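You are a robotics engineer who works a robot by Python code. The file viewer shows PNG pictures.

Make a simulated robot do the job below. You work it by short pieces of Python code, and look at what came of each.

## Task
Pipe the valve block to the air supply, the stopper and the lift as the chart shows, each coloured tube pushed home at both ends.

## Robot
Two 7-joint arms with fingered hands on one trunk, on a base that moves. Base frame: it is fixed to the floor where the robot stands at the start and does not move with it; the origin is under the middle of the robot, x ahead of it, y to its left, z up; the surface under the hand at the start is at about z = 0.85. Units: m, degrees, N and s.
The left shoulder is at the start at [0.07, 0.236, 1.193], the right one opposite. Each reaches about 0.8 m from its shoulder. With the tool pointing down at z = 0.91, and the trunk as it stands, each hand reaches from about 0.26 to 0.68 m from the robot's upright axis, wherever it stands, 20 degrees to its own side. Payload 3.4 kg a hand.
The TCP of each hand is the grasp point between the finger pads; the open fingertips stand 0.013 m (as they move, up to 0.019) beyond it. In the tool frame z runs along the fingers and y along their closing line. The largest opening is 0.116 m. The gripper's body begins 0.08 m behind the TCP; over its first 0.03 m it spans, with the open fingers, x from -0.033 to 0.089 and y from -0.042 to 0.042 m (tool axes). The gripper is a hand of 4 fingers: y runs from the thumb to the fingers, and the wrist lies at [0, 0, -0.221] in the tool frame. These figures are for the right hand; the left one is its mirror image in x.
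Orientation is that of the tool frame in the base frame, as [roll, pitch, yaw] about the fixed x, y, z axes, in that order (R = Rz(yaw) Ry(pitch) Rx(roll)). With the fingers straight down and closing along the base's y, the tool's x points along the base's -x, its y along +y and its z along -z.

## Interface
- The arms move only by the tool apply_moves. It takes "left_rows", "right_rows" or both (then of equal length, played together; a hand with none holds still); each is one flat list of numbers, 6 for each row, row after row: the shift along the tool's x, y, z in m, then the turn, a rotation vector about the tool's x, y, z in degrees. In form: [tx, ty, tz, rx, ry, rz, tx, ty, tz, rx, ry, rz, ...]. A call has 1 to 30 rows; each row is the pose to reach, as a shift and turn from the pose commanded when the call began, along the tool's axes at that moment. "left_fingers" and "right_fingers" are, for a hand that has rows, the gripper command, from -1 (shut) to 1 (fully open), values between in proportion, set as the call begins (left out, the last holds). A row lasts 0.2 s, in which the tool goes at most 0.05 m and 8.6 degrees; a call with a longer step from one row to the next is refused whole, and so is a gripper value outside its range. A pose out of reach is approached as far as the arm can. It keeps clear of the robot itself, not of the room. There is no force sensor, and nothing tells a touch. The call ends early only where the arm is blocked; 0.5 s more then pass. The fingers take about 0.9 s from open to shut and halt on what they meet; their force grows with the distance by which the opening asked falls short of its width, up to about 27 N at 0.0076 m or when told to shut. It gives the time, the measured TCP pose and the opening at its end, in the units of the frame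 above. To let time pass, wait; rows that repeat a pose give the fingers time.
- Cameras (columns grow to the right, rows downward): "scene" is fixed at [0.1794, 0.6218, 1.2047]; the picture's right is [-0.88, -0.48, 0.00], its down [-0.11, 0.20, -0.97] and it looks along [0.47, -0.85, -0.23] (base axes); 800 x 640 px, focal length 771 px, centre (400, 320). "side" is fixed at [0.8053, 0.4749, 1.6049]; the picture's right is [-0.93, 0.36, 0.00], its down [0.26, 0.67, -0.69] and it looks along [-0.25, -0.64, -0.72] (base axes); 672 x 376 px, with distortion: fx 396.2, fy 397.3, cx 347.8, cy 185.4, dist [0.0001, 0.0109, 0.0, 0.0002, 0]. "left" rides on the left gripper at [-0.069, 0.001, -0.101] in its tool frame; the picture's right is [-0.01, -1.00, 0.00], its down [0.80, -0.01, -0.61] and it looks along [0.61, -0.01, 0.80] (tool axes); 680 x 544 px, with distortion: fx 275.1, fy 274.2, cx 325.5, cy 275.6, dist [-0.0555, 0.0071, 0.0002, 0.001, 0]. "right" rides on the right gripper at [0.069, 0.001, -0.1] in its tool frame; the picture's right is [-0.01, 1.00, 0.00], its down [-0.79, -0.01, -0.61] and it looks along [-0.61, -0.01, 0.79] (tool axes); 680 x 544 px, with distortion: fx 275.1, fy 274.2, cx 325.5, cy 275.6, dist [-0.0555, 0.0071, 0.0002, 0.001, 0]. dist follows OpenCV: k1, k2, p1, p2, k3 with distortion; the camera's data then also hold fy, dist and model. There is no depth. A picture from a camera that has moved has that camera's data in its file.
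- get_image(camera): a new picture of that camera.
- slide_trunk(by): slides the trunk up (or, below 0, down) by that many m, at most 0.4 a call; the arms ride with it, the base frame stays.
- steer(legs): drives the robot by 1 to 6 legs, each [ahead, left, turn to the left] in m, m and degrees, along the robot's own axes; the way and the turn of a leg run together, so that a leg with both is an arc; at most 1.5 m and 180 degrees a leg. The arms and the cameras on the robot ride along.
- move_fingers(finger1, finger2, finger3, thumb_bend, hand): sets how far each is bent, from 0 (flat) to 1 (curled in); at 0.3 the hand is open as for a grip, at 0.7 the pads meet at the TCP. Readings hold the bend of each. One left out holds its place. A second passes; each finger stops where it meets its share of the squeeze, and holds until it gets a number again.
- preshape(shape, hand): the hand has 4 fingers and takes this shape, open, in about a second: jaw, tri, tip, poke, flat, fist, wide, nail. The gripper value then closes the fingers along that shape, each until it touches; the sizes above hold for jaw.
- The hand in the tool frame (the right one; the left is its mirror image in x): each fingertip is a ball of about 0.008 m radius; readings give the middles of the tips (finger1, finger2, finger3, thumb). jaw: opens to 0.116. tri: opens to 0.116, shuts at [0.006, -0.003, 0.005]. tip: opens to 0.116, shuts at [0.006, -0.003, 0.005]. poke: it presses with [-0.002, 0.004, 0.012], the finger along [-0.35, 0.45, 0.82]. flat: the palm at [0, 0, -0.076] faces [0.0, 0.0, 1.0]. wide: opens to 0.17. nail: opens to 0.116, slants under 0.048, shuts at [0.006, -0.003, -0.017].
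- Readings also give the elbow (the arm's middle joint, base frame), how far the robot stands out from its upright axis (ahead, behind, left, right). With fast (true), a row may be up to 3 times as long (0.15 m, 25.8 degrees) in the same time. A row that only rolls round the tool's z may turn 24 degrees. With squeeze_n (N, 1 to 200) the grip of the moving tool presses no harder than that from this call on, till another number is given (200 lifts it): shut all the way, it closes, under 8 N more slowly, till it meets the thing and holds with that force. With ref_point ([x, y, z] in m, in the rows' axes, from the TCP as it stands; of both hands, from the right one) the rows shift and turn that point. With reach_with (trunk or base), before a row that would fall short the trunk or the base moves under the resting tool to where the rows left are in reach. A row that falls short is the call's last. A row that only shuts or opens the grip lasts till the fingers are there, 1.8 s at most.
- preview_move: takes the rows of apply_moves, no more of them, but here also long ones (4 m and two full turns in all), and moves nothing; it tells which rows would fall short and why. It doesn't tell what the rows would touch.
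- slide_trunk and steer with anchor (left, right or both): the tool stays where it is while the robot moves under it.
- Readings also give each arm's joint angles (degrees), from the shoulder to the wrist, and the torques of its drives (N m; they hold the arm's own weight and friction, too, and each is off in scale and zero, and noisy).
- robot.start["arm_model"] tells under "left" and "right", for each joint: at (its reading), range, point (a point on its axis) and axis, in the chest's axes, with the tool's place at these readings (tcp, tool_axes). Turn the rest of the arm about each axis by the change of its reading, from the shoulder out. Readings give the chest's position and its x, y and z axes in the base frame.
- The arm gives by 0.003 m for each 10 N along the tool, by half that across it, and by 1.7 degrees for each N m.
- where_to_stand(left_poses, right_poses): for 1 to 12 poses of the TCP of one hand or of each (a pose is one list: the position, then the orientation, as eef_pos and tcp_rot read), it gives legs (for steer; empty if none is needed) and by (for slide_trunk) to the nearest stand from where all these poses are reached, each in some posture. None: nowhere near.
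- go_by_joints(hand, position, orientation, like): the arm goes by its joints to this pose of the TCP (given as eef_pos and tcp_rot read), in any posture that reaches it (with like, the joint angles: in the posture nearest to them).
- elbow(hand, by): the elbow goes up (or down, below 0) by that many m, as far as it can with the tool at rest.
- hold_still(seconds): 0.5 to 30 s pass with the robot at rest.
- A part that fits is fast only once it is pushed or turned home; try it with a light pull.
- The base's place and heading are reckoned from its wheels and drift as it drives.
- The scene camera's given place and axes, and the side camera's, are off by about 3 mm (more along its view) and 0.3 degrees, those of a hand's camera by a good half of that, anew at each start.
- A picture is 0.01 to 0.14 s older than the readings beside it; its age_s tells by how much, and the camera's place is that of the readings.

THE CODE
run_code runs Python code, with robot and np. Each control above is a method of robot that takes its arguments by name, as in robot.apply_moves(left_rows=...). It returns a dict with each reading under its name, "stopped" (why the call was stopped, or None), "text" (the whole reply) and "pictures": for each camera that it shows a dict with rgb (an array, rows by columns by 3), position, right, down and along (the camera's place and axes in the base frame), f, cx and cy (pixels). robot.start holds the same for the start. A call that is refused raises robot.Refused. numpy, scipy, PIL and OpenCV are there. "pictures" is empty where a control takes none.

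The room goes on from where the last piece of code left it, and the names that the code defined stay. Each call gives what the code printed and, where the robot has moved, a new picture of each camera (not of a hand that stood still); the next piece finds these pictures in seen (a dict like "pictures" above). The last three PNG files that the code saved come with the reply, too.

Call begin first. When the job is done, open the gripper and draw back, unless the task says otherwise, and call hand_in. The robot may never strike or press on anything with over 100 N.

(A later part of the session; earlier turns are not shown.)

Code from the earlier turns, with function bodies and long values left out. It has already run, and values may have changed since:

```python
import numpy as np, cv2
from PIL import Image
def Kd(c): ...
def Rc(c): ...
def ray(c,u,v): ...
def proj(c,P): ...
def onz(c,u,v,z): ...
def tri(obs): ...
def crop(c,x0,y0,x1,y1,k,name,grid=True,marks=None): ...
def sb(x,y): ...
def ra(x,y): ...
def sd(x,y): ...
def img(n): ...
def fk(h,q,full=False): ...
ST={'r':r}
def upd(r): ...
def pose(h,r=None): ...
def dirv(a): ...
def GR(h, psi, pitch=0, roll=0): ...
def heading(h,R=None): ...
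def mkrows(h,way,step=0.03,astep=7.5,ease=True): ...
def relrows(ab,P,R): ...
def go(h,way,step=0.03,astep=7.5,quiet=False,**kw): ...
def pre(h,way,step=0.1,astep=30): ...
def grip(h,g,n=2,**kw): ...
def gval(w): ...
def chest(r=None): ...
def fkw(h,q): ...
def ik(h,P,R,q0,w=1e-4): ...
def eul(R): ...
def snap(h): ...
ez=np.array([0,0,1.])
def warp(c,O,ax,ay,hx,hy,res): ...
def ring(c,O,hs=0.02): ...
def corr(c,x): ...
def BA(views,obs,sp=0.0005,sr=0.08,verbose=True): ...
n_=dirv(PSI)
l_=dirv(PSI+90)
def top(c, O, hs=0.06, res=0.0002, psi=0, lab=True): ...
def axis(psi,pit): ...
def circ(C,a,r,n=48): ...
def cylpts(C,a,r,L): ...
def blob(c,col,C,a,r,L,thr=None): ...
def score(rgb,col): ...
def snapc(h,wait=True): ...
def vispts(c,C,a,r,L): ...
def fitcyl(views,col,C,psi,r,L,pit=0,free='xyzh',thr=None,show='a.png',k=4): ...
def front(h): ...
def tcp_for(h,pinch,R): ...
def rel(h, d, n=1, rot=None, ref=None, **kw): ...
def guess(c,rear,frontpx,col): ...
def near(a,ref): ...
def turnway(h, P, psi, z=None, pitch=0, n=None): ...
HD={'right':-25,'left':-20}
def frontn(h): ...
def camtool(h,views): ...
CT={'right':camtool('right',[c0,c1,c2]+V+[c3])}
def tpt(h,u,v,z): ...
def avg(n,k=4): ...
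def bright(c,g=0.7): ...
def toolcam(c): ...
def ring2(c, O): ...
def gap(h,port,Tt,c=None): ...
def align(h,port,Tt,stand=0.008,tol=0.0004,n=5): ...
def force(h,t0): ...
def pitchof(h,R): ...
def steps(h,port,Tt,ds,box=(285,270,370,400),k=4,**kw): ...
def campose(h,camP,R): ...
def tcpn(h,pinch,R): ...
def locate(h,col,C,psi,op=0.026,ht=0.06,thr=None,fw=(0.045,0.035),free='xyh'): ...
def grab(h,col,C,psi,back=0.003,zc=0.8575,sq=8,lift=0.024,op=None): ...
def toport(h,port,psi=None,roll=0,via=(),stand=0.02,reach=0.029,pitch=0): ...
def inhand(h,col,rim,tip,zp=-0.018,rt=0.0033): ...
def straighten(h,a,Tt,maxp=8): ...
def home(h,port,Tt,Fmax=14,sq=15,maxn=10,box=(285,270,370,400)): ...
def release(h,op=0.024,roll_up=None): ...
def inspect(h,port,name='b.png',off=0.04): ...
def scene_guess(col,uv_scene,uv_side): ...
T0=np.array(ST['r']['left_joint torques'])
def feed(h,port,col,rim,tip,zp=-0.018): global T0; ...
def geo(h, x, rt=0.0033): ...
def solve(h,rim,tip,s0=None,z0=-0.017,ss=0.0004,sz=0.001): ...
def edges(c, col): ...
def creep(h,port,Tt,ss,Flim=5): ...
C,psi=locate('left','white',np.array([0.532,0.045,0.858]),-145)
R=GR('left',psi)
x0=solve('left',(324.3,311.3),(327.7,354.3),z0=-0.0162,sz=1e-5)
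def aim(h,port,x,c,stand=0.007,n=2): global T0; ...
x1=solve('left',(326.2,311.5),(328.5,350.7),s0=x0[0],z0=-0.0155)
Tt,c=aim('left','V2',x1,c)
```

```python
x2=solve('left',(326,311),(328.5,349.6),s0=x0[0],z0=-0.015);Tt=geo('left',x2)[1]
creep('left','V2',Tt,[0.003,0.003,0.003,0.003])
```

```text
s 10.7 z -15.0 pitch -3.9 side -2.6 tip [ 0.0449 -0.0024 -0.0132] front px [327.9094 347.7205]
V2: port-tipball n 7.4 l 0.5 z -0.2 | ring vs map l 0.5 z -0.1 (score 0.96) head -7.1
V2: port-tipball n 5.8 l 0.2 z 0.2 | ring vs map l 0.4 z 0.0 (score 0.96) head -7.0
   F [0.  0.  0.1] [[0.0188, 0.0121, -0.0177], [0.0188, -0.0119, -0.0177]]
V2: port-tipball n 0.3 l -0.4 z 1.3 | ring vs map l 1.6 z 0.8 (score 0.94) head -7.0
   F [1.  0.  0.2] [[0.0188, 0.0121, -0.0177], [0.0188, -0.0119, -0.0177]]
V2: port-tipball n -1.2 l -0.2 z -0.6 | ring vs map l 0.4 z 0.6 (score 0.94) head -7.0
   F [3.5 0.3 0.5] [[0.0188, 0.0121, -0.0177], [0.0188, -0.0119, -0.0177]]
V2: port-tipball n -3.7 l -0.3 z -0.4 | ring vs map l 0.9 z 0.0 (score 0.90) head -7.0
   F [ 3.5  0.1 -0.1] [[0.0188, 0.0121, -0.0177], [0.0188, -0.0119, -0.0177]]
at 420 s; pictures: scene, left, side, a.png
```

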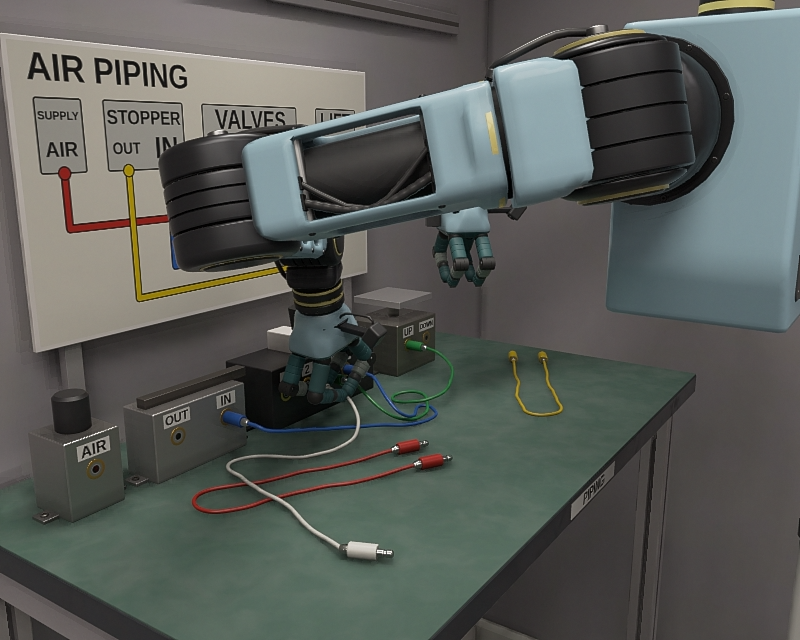

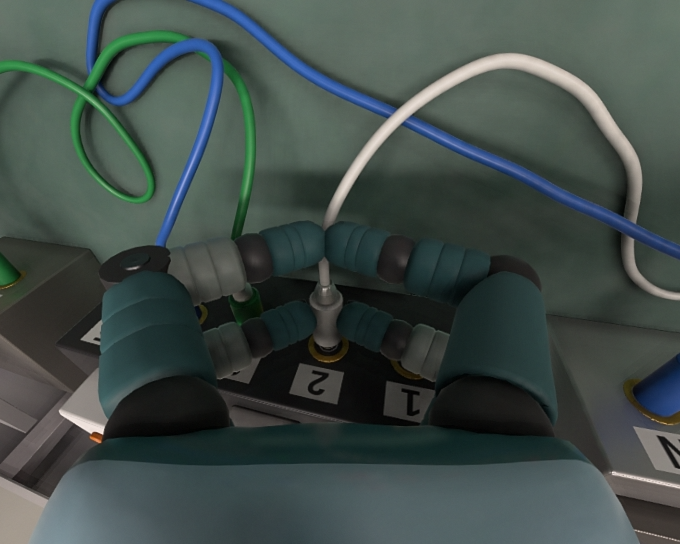

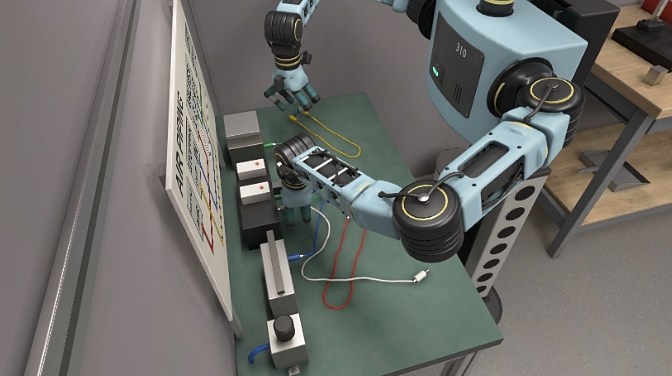

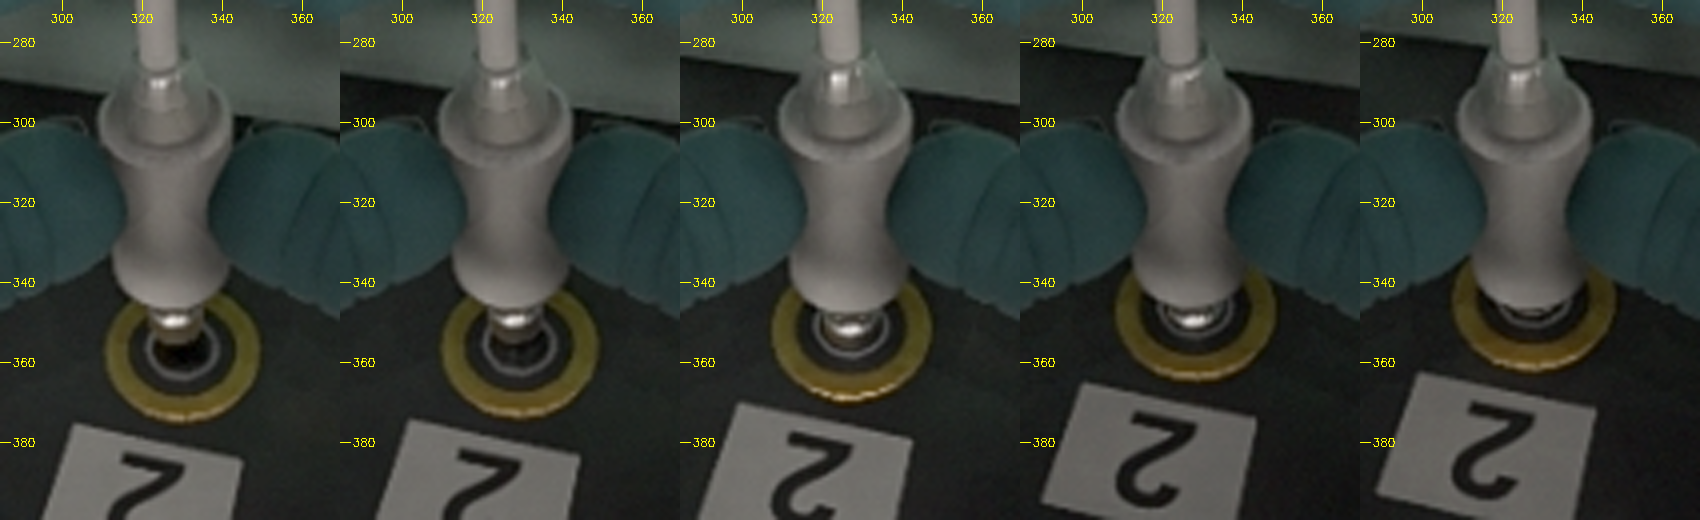

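```python
home('left','V2',Tt,sq=14)
release('left',op=0.021,roll_up=-pose('left')[1][:,2]);inspect('left','V2');
```

```text
depth 6.5 F [ 7.5 -0.2  0.8] [[0.0196, 0.0109, -0.0181], [0.0195, -0.0108, -0.0192]]
depth 7.6 F [10.9 -1.   0.3] [[0.0196, 0.0109, -0.0181], [0.0195, -0.0108, -0.0192]]
depth 12.2 F [ 8.5 -1.1 -0.1] [[0.0196, 0.0109, -0.0181], [0.0195, -0.0108, -0.0192]]
depth 12.9 F [11.7 -0.9  0.1] [[0.0196, 0.0109, -0.0181], [0.0188, -0.0122, -0.0187]]
depth 17.1 F [ 8.5 -1.3  0.1] [[0.0184, 0.01, -0.0194], [0.0188, -0.0122, -0.0187]]
depth 19.4 F [12.4 -2.5 -1.7] [[0.0186, 0.0096, -0.0203], [0.0188, -0.0122, -0.0187]]
depth 20.0 F [17.3 -1.9 -0.8] [[0.0191, 0.0101, -0.0192], [0.0188, -0.0122, -0.0187]]
unloaded depth 18.5 [-0.4 -0.9 -1.2]
left at [ 0.7676 -0.1444  0.9775] err mm [-1.398   3.9167 -3.5329] deg 0.34 q [88.1, 13.2, -90.6, 66.9, 88.8, -88.2, -35.9]
at 436 s; pictures: scene, left, side, a.png, b.png
```

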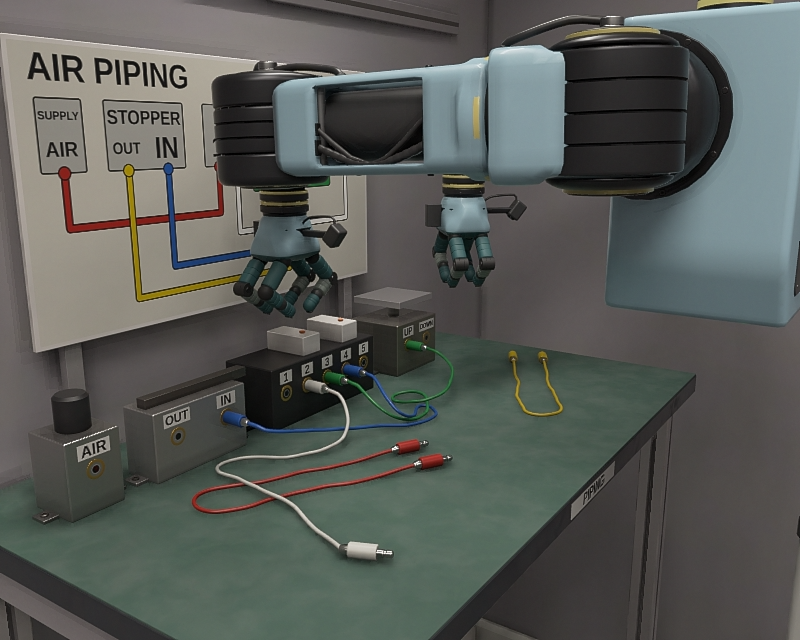

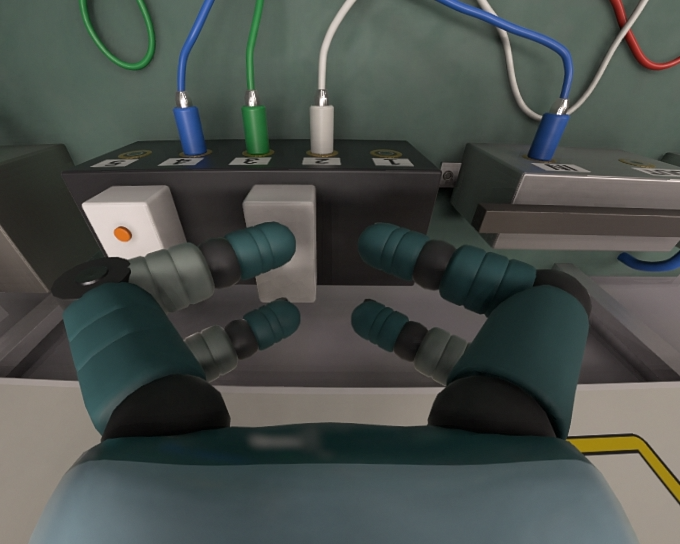

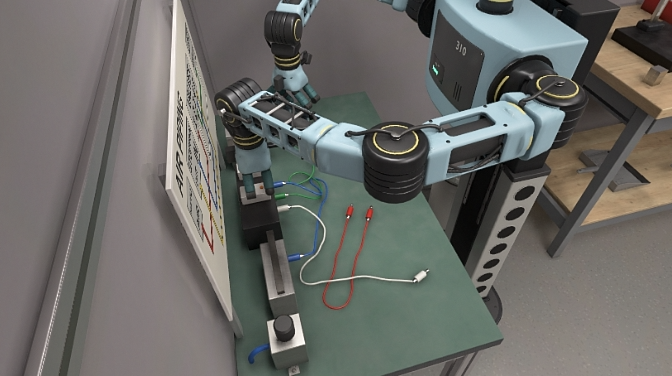

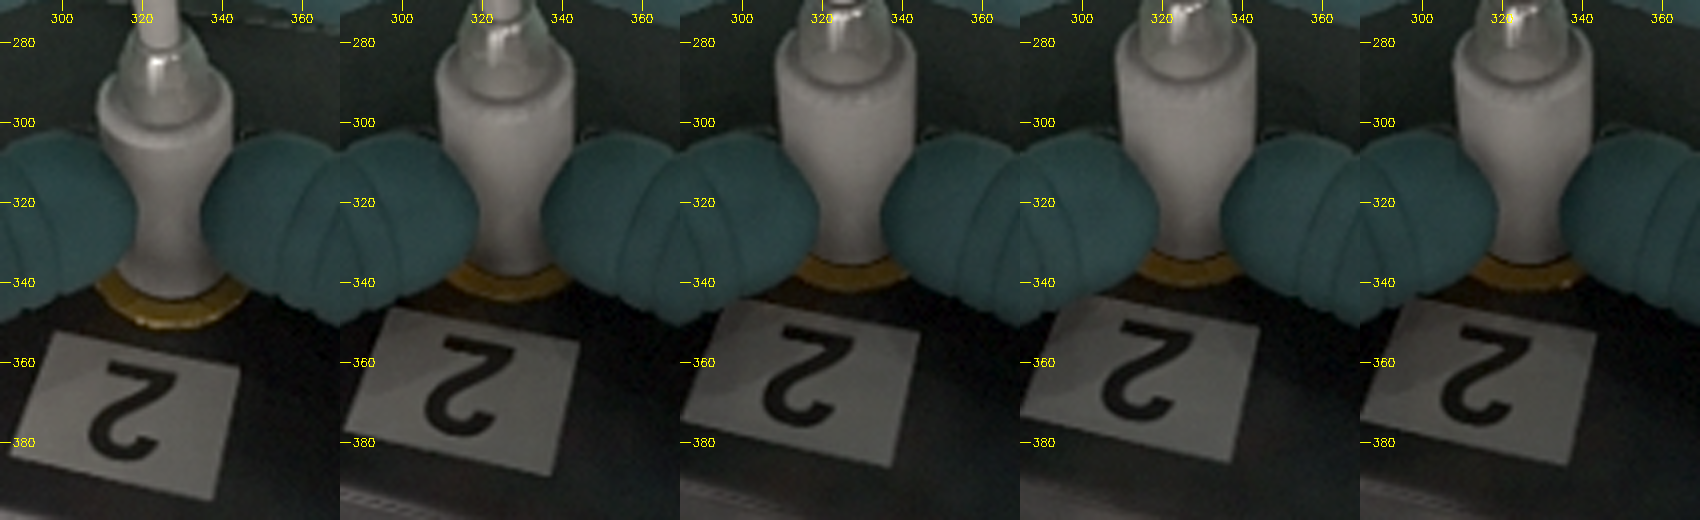

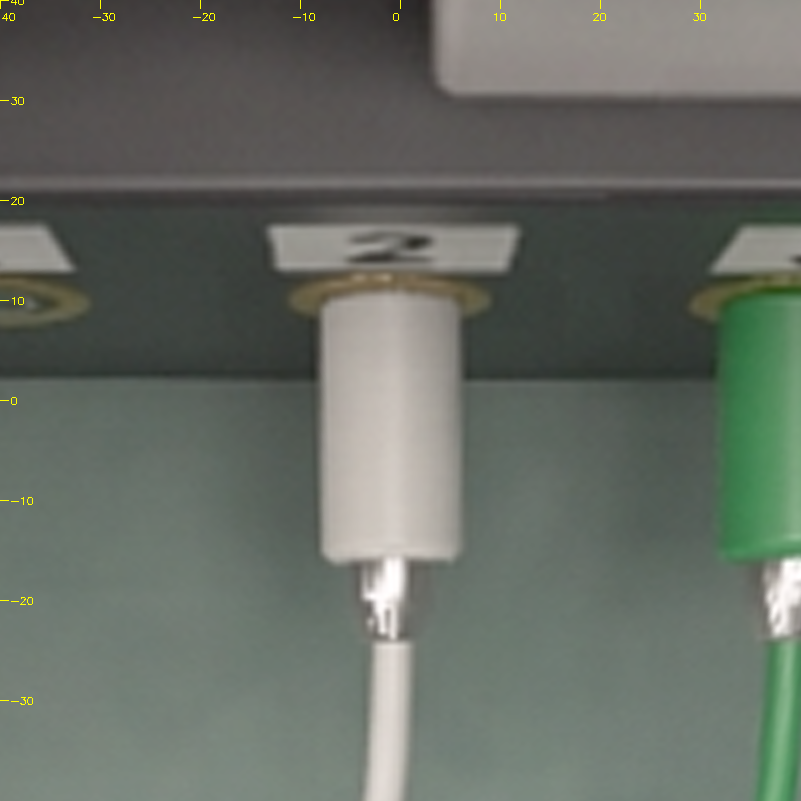

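```python
go('left',[([0.68,-0.10,1.0],None),([0.62,0.17,1.0],None)],quiet=True)
a=img('side');b=img('scene')
print(onz(b,348,549,0.858),onz(b,392,553,0.858),onz(a,416,281,0.858),onz(a,429,270,0.858))
print(ST['r']['chest position'])
w2=onz(b,362,550.5,0.858);print(w2)
for h,ps in (('right',-145),('left',-145),('left',35)):
    R=GR(h,ps);P=tcpn(h,w2,R) if ps<0 else w2+dirv(ps)*0.019-ez*0.018
    q,e=ik(h,P,R,np.array(ST['r'][h+'_joint angles'])+[0,0,0,0,0,0,(1 if h=='left' else -1)*(ps-HD[h])]);print(h,ps,q.round(0),e)
```

```text
[0.5073 0.1162 0.858 ] [0.4708 0.1037 0.858 ] [0.5132 0.1217 0.858 ] [0.4743 0.1081 0.858 ]
[0.2202, -0.1286, 1.2199]
[0.4954 0.1126 0.858 ]
right -145 [ 49. -23. -90.  70.  48. -75. 141.] 0.3261792915890311
left -145 [  63.   86. -102.  139.   57.  -67. -168.] 5.123319649903228e-05
left 35 [  63.   86. -102.  139.   57.  -67.   11.] 6.163732210395357e-05
at 440 s; pictures: scene, left, side
```

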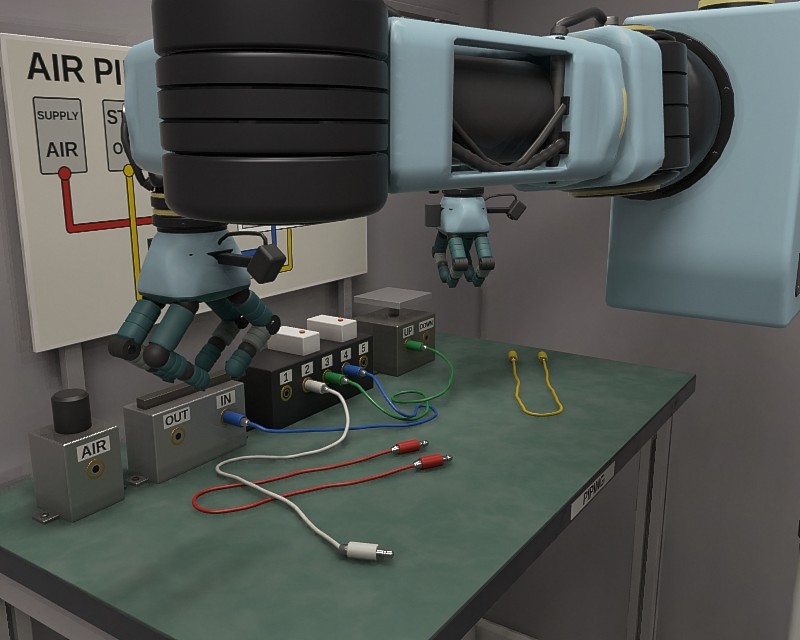

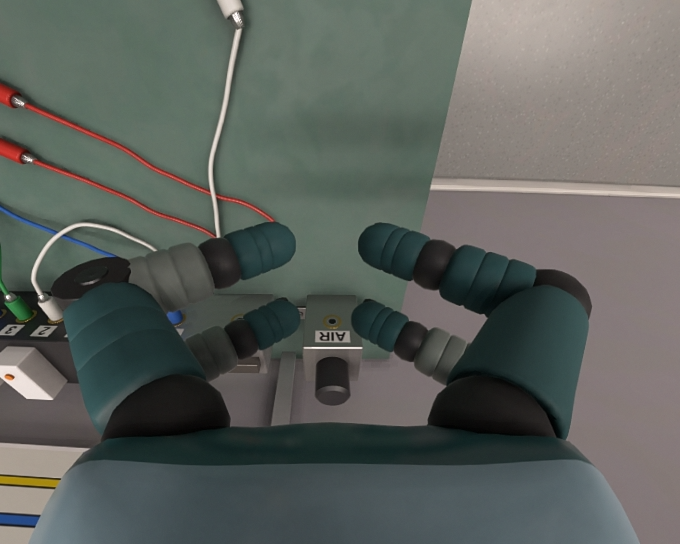

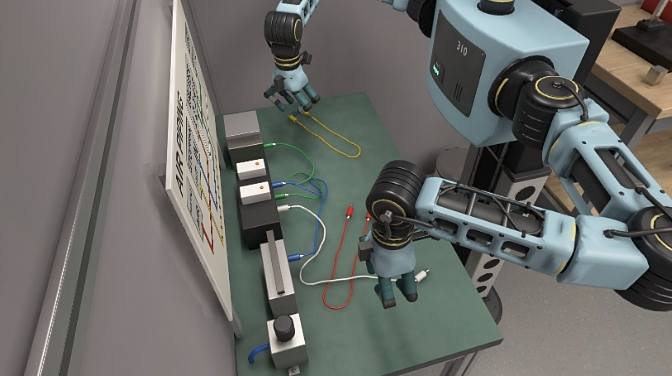

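```python
upd(robot.slide_trunk(by=0.05))
_sc2=score
def score(rgb,col):
    if col=='white':
        f=cv2.GaussianBlur(rgb.astype(np.float32),(0,0),1)+4;ch=(f[...,0]-f[...,1])/f.sum(-1)
        lo=np.percentile(ch,30);hi=np.percentile(ch,96)
        return (ch>(lo+hi)/2)*f[...,1]/np.percentile(f[...,1],95),0.45
    return _sc2(rgb,col)
C=np.array([0.497,0.114,0.8578]);psi=-161
R=GR('left',psi+180)
go('left',turnway('left',C+dirv(psi+180)*0.05+ez*0.05,psi+180),left_fingers=gval(0.024))
c=snapc('left');x=fitcyl([c],'white',C,psi,0.0068,0.026,free='xyh',show='f.png');C,psi=x[:3],x[3]
Image.fromarray(top(c,C,hs=0.06,res=0.00015,psi=psi)).save('b.png')
```

```text
left at [0.5414 0.1303 0.909 ] err mm [-2.8759  0.0216  1.2   ] deg 0.42 q [64.4, 85.8, -96.3, 136.1, 64.7, -70.2, -10.1]
fit C [0.5001 0.1135 0.8578] head -162.9 pitch 0.0 r 6.80 L 26.0 rms 1.56
at 443 s; pictures: scene, right, left, side, f.png, b.png
```

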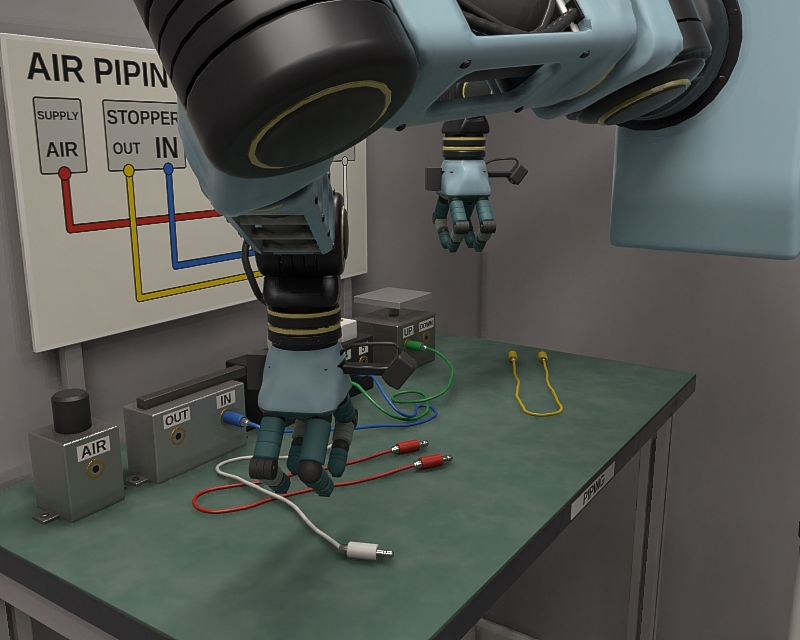

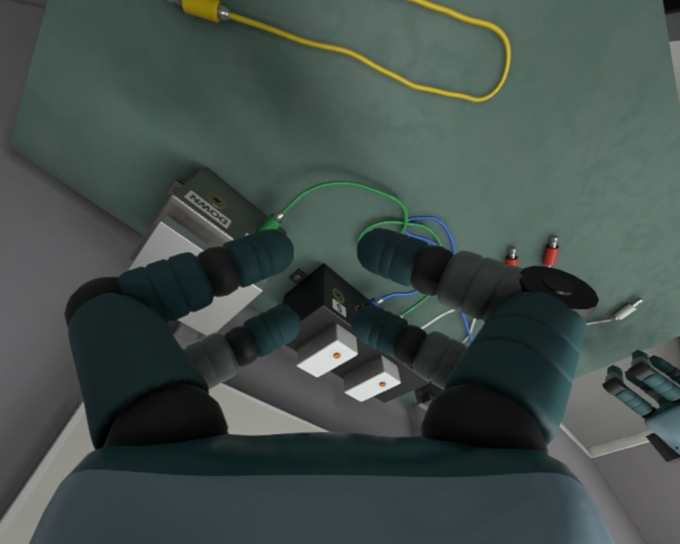

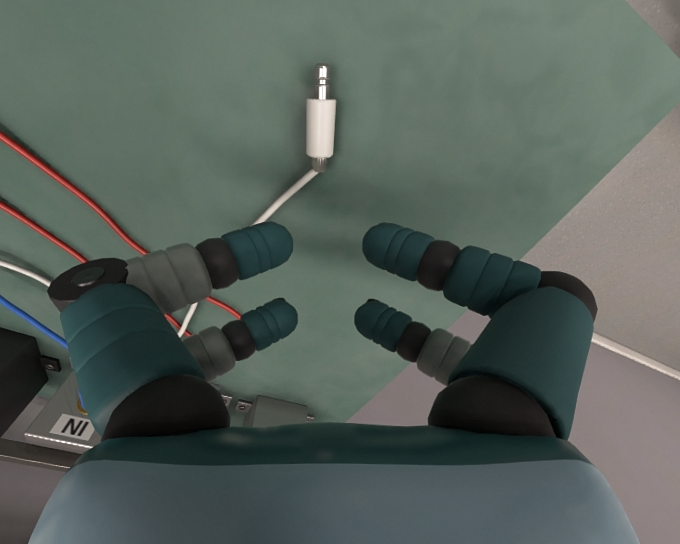

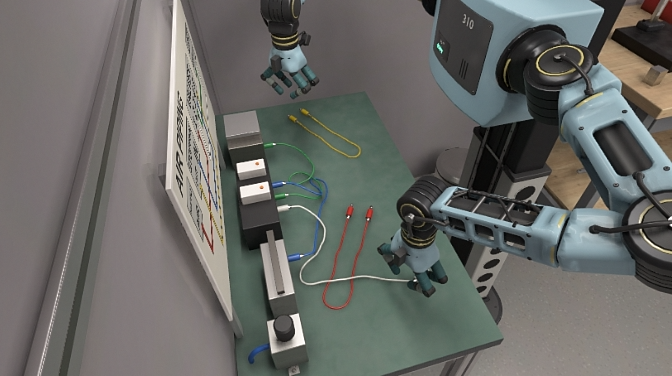

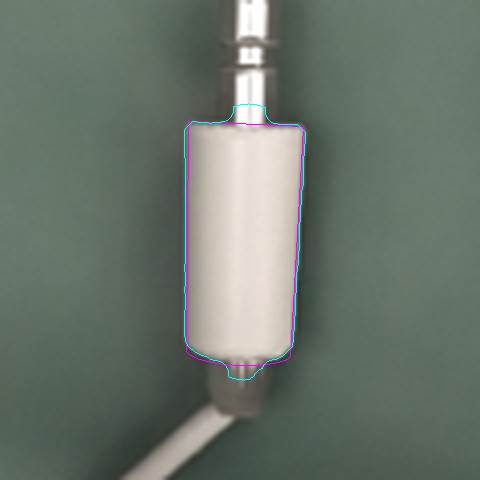

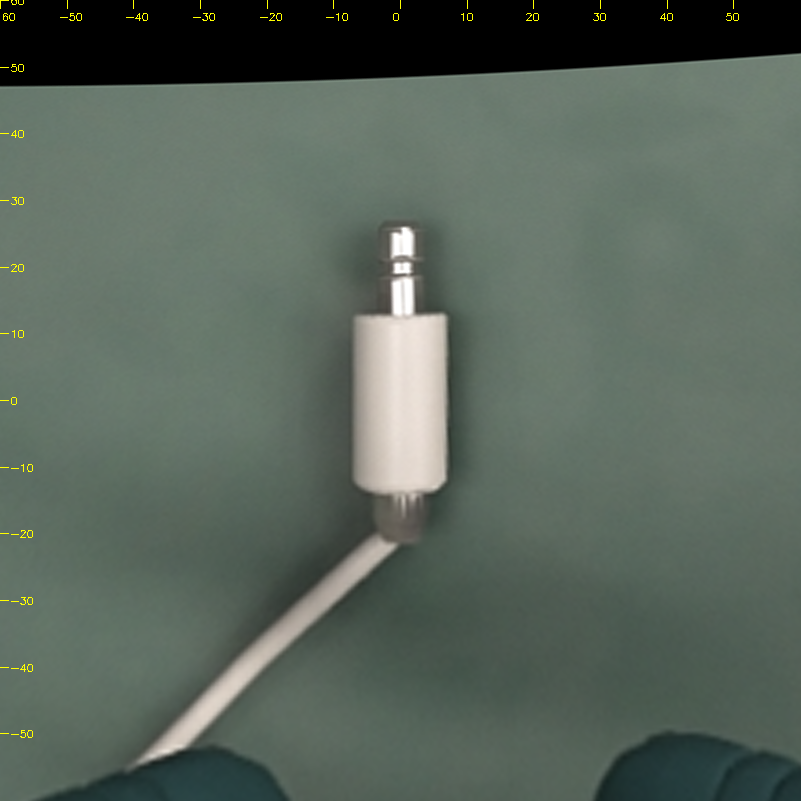

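```python
ph=psi+180-17
Cf=C+dirv(ph)*0.040   # place for the far pair, so the camera-side pair lands on the body
c0,c1=grab('left','white',Cf,ph,back=0.0,op=0.028,zc=0.858,sq=6)
crop(bright(c1),250,170,400,400,4,'a.png');
```

```text
down [0.5198 0.114  0.8414] [-0.  -1.1 -7.4]
[[-0.019, 0.0137, -0.017], [0.0189, 0.0125, -0.0177], [0.0186, -0.0118, -0.018], [-0.019, -0.0129, -0.0171]]
[[-0.0194, 0.0131, -0.0192], [0.0192, 0.0068, -0.0168], [0.0187, -0.0075, -0.0169], [-0.0191, -0.0128, -0.0179]]
at 449 s; pictures: scene, left, side, a.png
```

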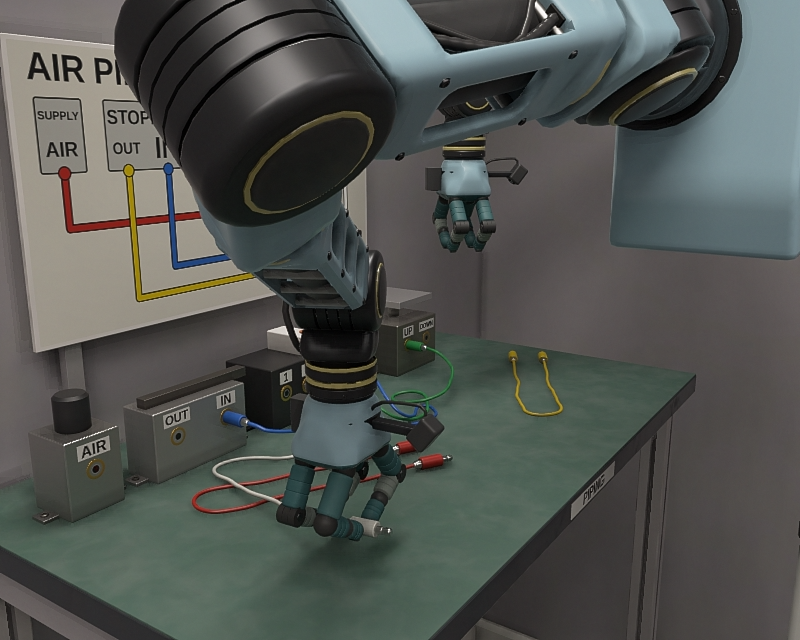

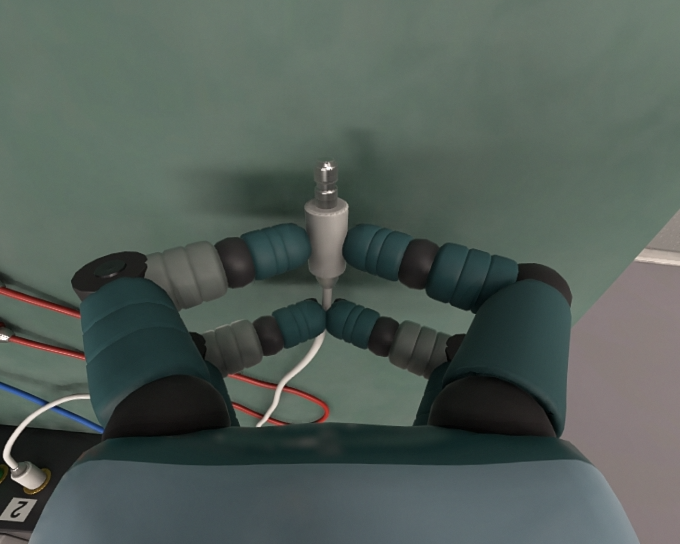

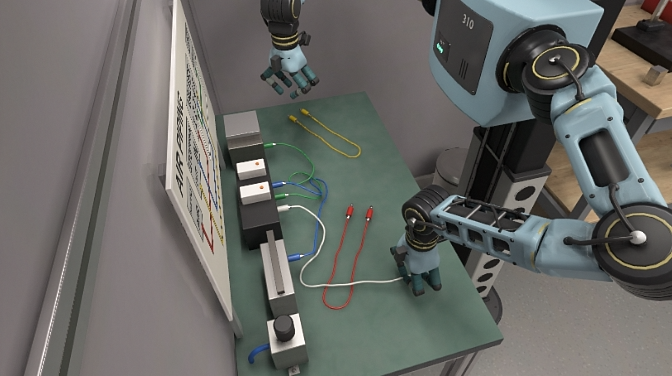

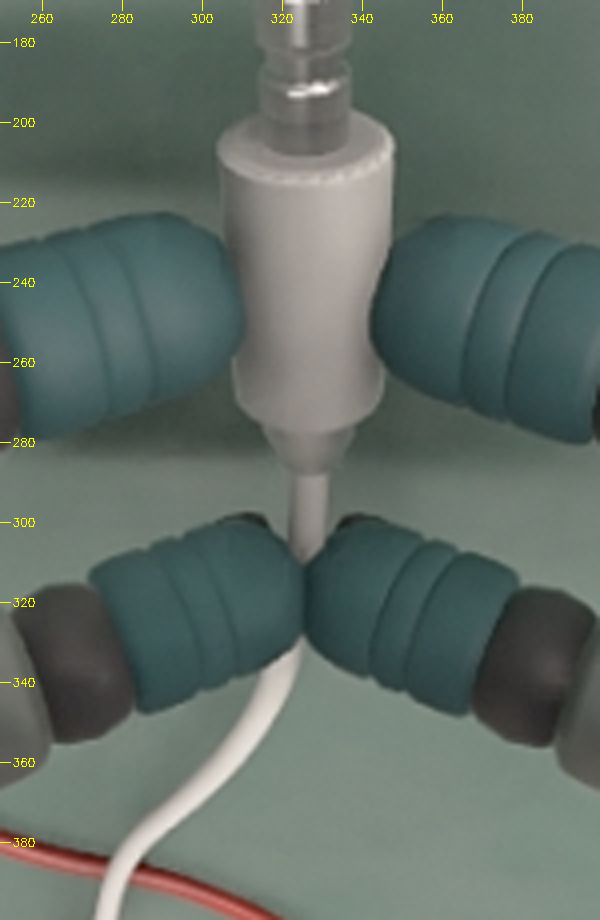

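```python
go('right',turnway('right',[0.58,-0.54,1.05],-20),quiet=True)
go('left',turnway('left',[0.53,0.06,0.96],20),step=0.015,astep=6)
go('left',turnway('left',[0.50,-0.10,0.99],60),step=0.015,astep=6)
a=img('scene')
upd(robot.slide_trunk(by=-0.06,anchor='left'))
go('left',turnway('left',[0.50,-0.24,0.98],85),step=0.015,astep=6)
b=img('scene');print(ST['r']['left_fingertips'])
Image.fromarray(np.hstack([crop(x,160,280,580,540,2,None) for x in (a,b)])).save('a.png')
```

```text
left at [0.5306 0.0608 0.9592] err mm [ 0.6  0.8 -0.8] deg 0.44 q [68.2, 74.8, -90.8, 143.1, 68.8, -81.9, 6.1]
left at [ 0.4996 -0.0999  0.9914] err mm [-0.4  0.1  1.4] deg 0.57 q [70.6, 34.0, -87.3, 135.1, 72.5, -94.8, 75.7]
left at [ 0.4991 -0.2413  0.9793] err mm [-0.9 -1.3 -0.7] deg 0.42 q [77.4, 1.8, -82.8, 108.4, 80.2, -100.4, 105.8]
[[-0.0194, 0.0131, -0.0192], [0.0192, 0.0068, -0.0168], [0.0187, -0.0075, -0.0169], [-0.0184, -0.0122, -0.0193]]
at 462 s; pictures: scene, right, left, side, a.png
```

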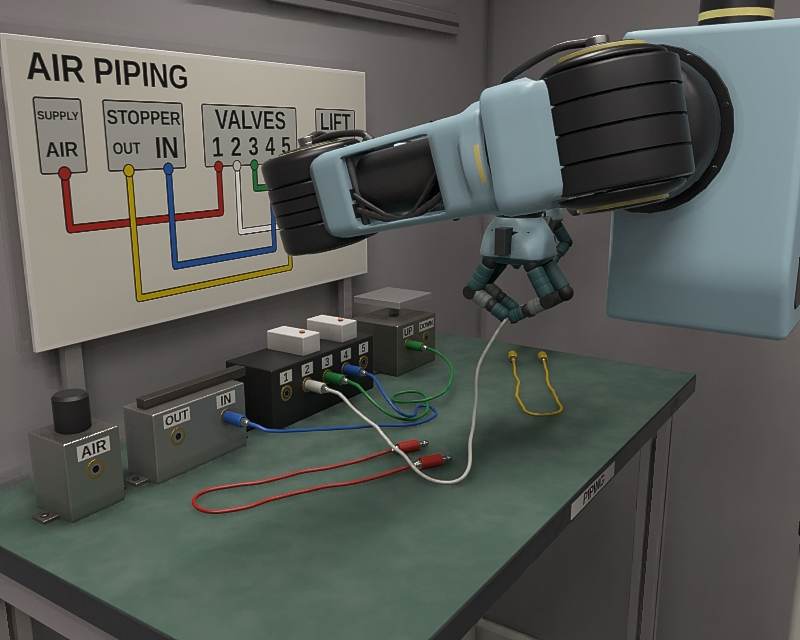

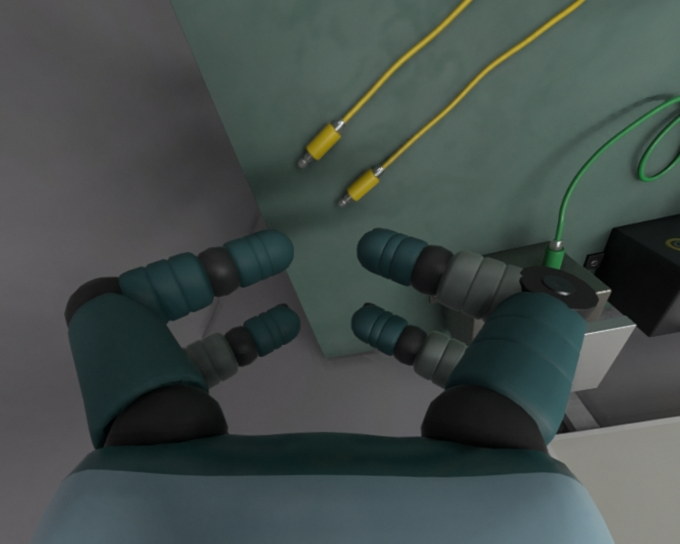

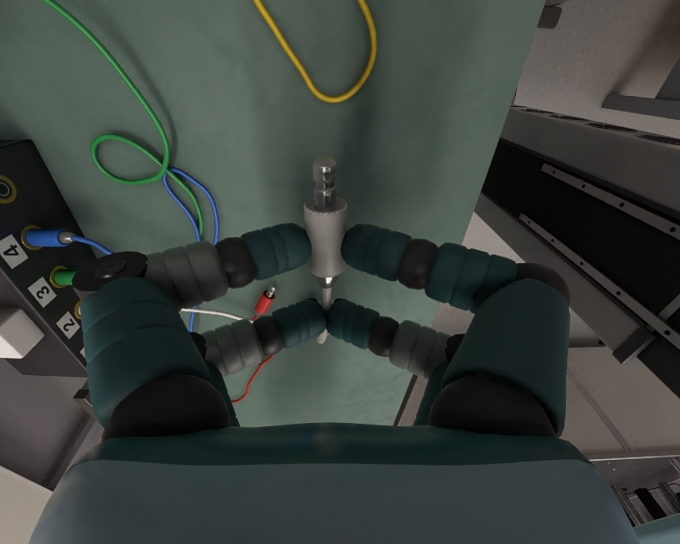

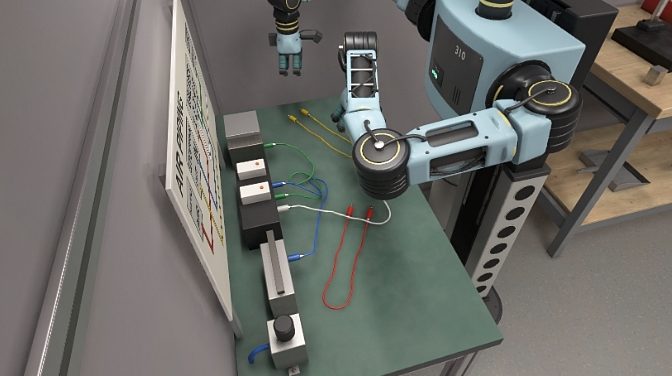

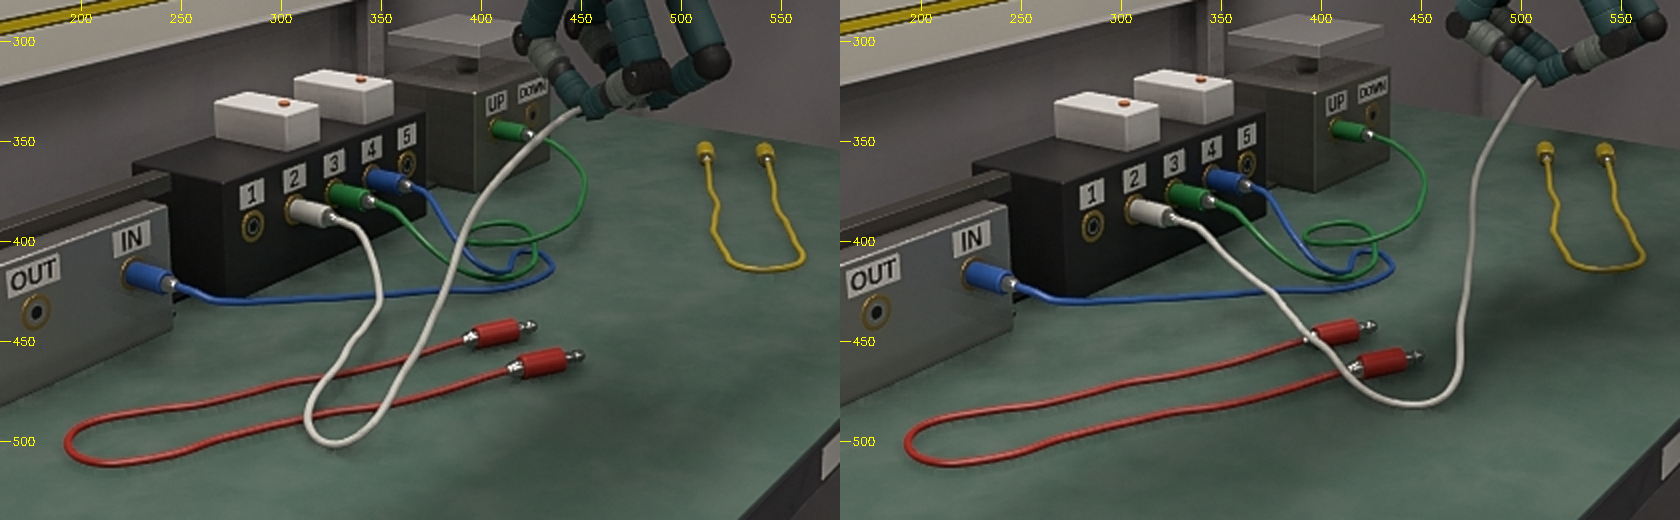

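```python
go('left',turnway('left',[0.52,-0.26,1.10],90),step=0.015,astep=6)
go('left',turnway('left',[0.55,-0.35,1.12],100),step=0.015,astep=6)
a=img('scene')
go('left',turnway('left',[0.575,-0.355,0.92],110),step=0.015,astep=6)
b=img('scene');print(ST['r']['left_fingertips'])
Image.fromarray(np.hstack([crop(x,160,280,580,540,2,None) for x in (a,b)])).save('a.png')
```

```text
left at [ 0.5204 -0.2585  1.0983] err mm [ 0.4  1.5 -1.7] deg 0.17 q [99.1, -0.9, -77.8, 97.8, 100.8, -100.3, 106.6]
left at [ 0.5505 -0.3506  1.1219] err mm [ 0.5 -0.6  1.9] deg 0.22 q [107.4, -20.4, -80.8, 63.3, 103.2, -99.4, 102.1]
left at [ 0.5748 -0.354   0.92  ] err mm [-0.2  1.   0. ] deg 0.22 q [88.8, -21.7, -102.1, 62.0, 94.6, -79.2, 109.1]
[[-0.0194, 0.0131, -0.0192], [0.0192, 0.0068, -0.0168], [0.0187, -0.0075, -0.0169], [-0.0184, -0.0122, -0.0193]]
at 470 s; pictures: scene, left, side, a.png
```

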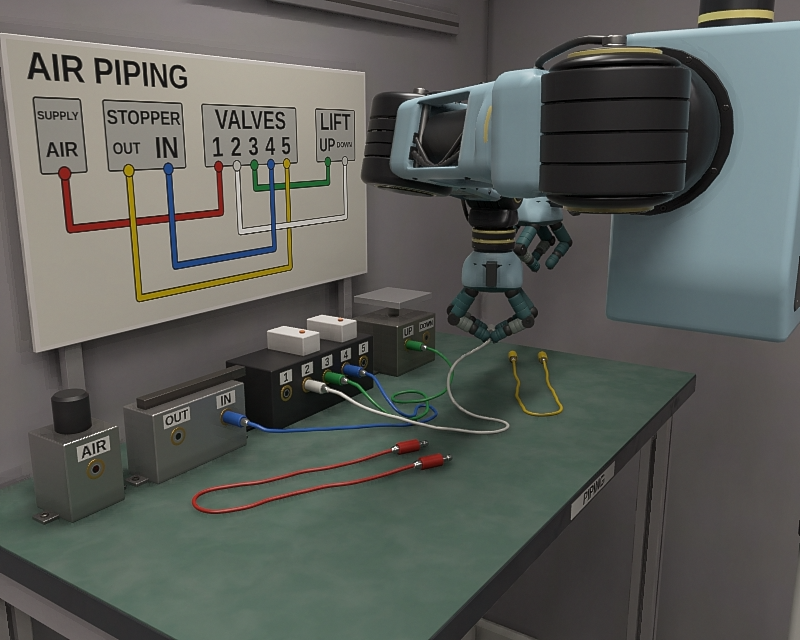

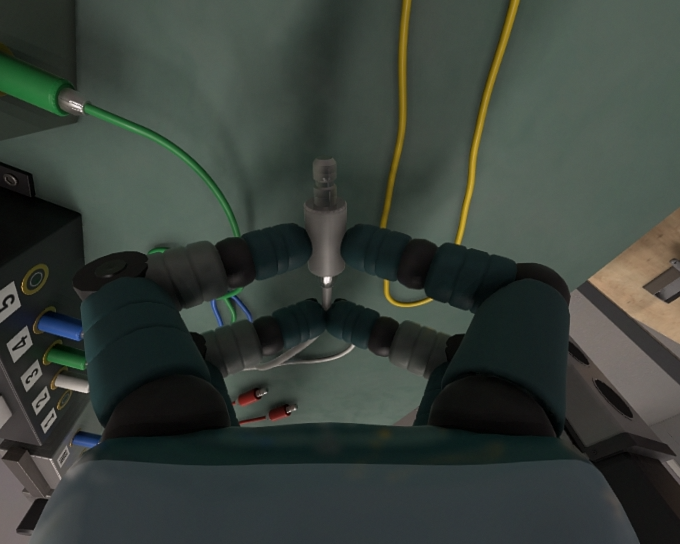

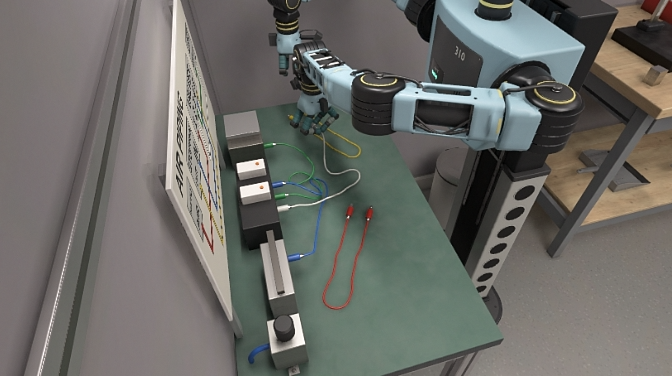

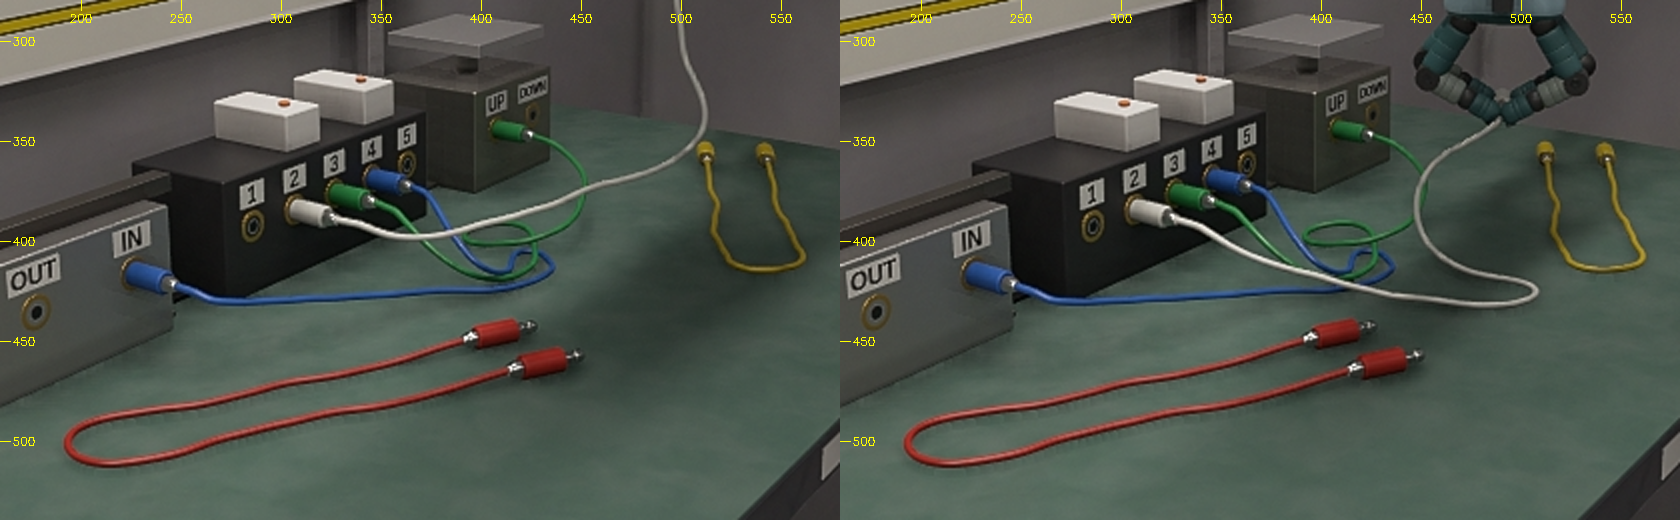

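```python
go('left',[([0.578,-0.345,0.86],GR('left',106)),([0.578,-0.345,0.8425],None)],step=0.008);HD['left']=106
grip('left',gval(0.024),n=3,squeeze_n=200)
rel('left',[0,0,0.05],n=4)
c=snapc('left')
go('left',turnway('left',[0.56,-0.2,1.0],60),quiet=True)
go('left',turnway('left',[0.60,0.12,1.0],0),quiet=True)
Image.fromarray(top(c,[0.585,-0.36,0.858],hs=0.08,res=0.0002,psi=0)).save('a.png')
```

```text
left at [ 0.5777 -0.346   0.8415] err mm [-0.3 -1.  -1. ] deg 0.68 q [79.5, -22.2, -108.2, 57.9, 88.8, -72.7, 104.3]
at 482 s; pictures: scene, left, side, a.png
```

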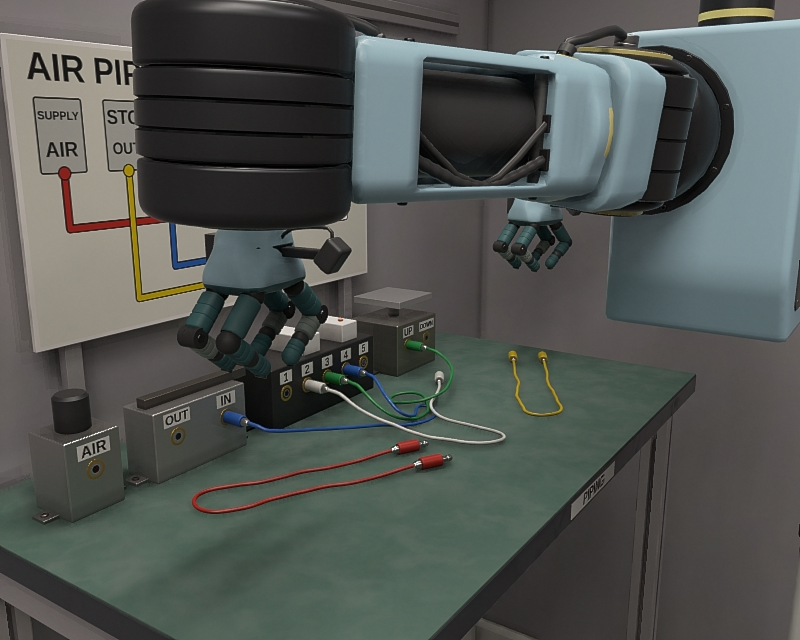

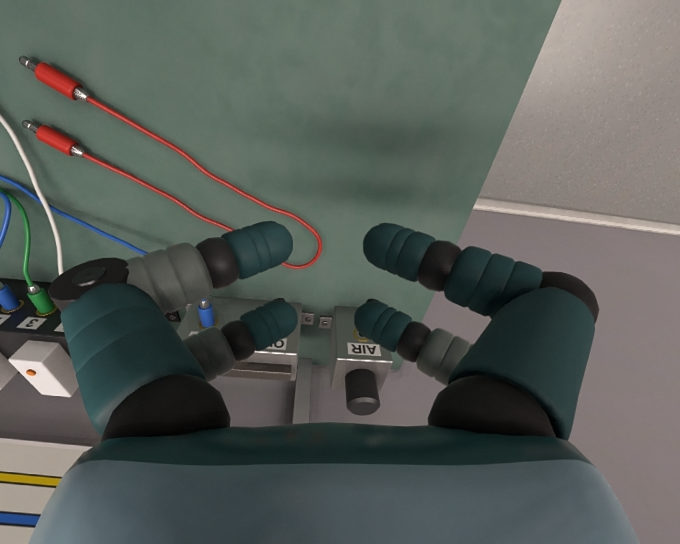

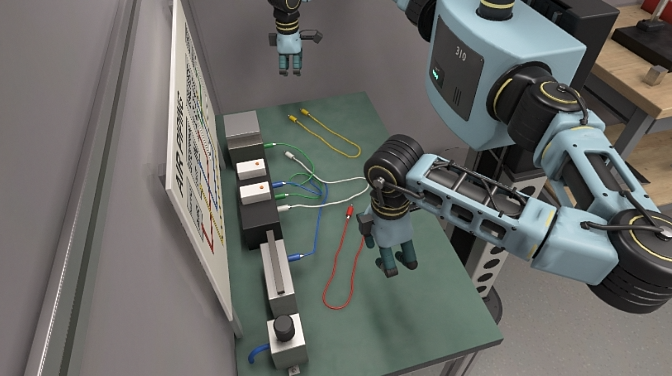

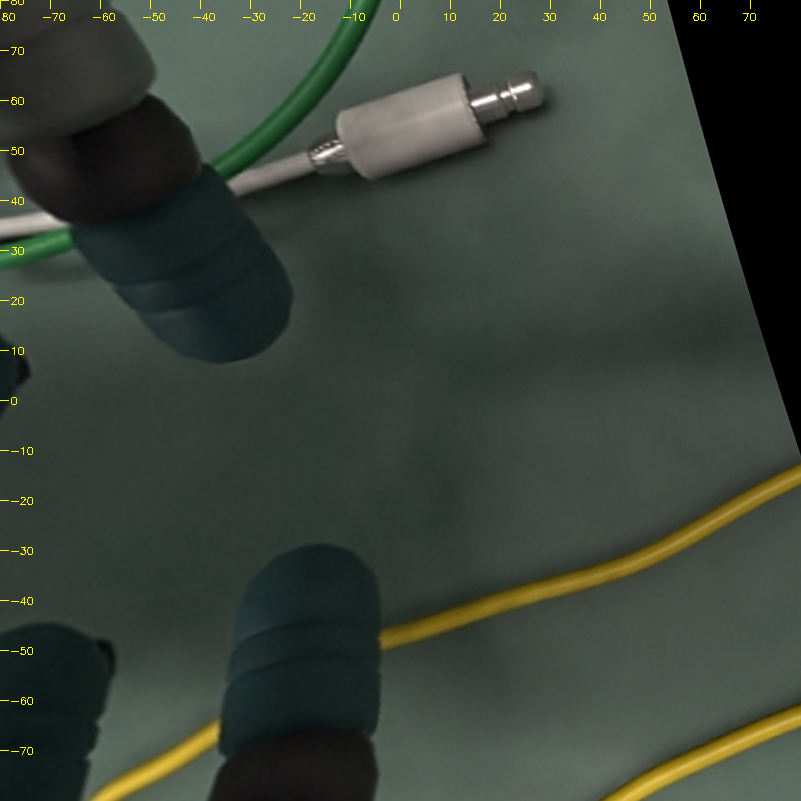

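```python
go('right',turnway('right',[0.665,-0.39,0.95],-60),quiet=True)
c=snapc('right')
Image.fromarray(top(c,[0.645,-0.32,0.858],hs=0.10,res=0.0002,psi=0)).save('a.png')
crop(bright(avg('scene')),360,320,520,460,8,'b.png');
```

```text
at 485 s; pictures: scene, right, side, a.png, b.png
```

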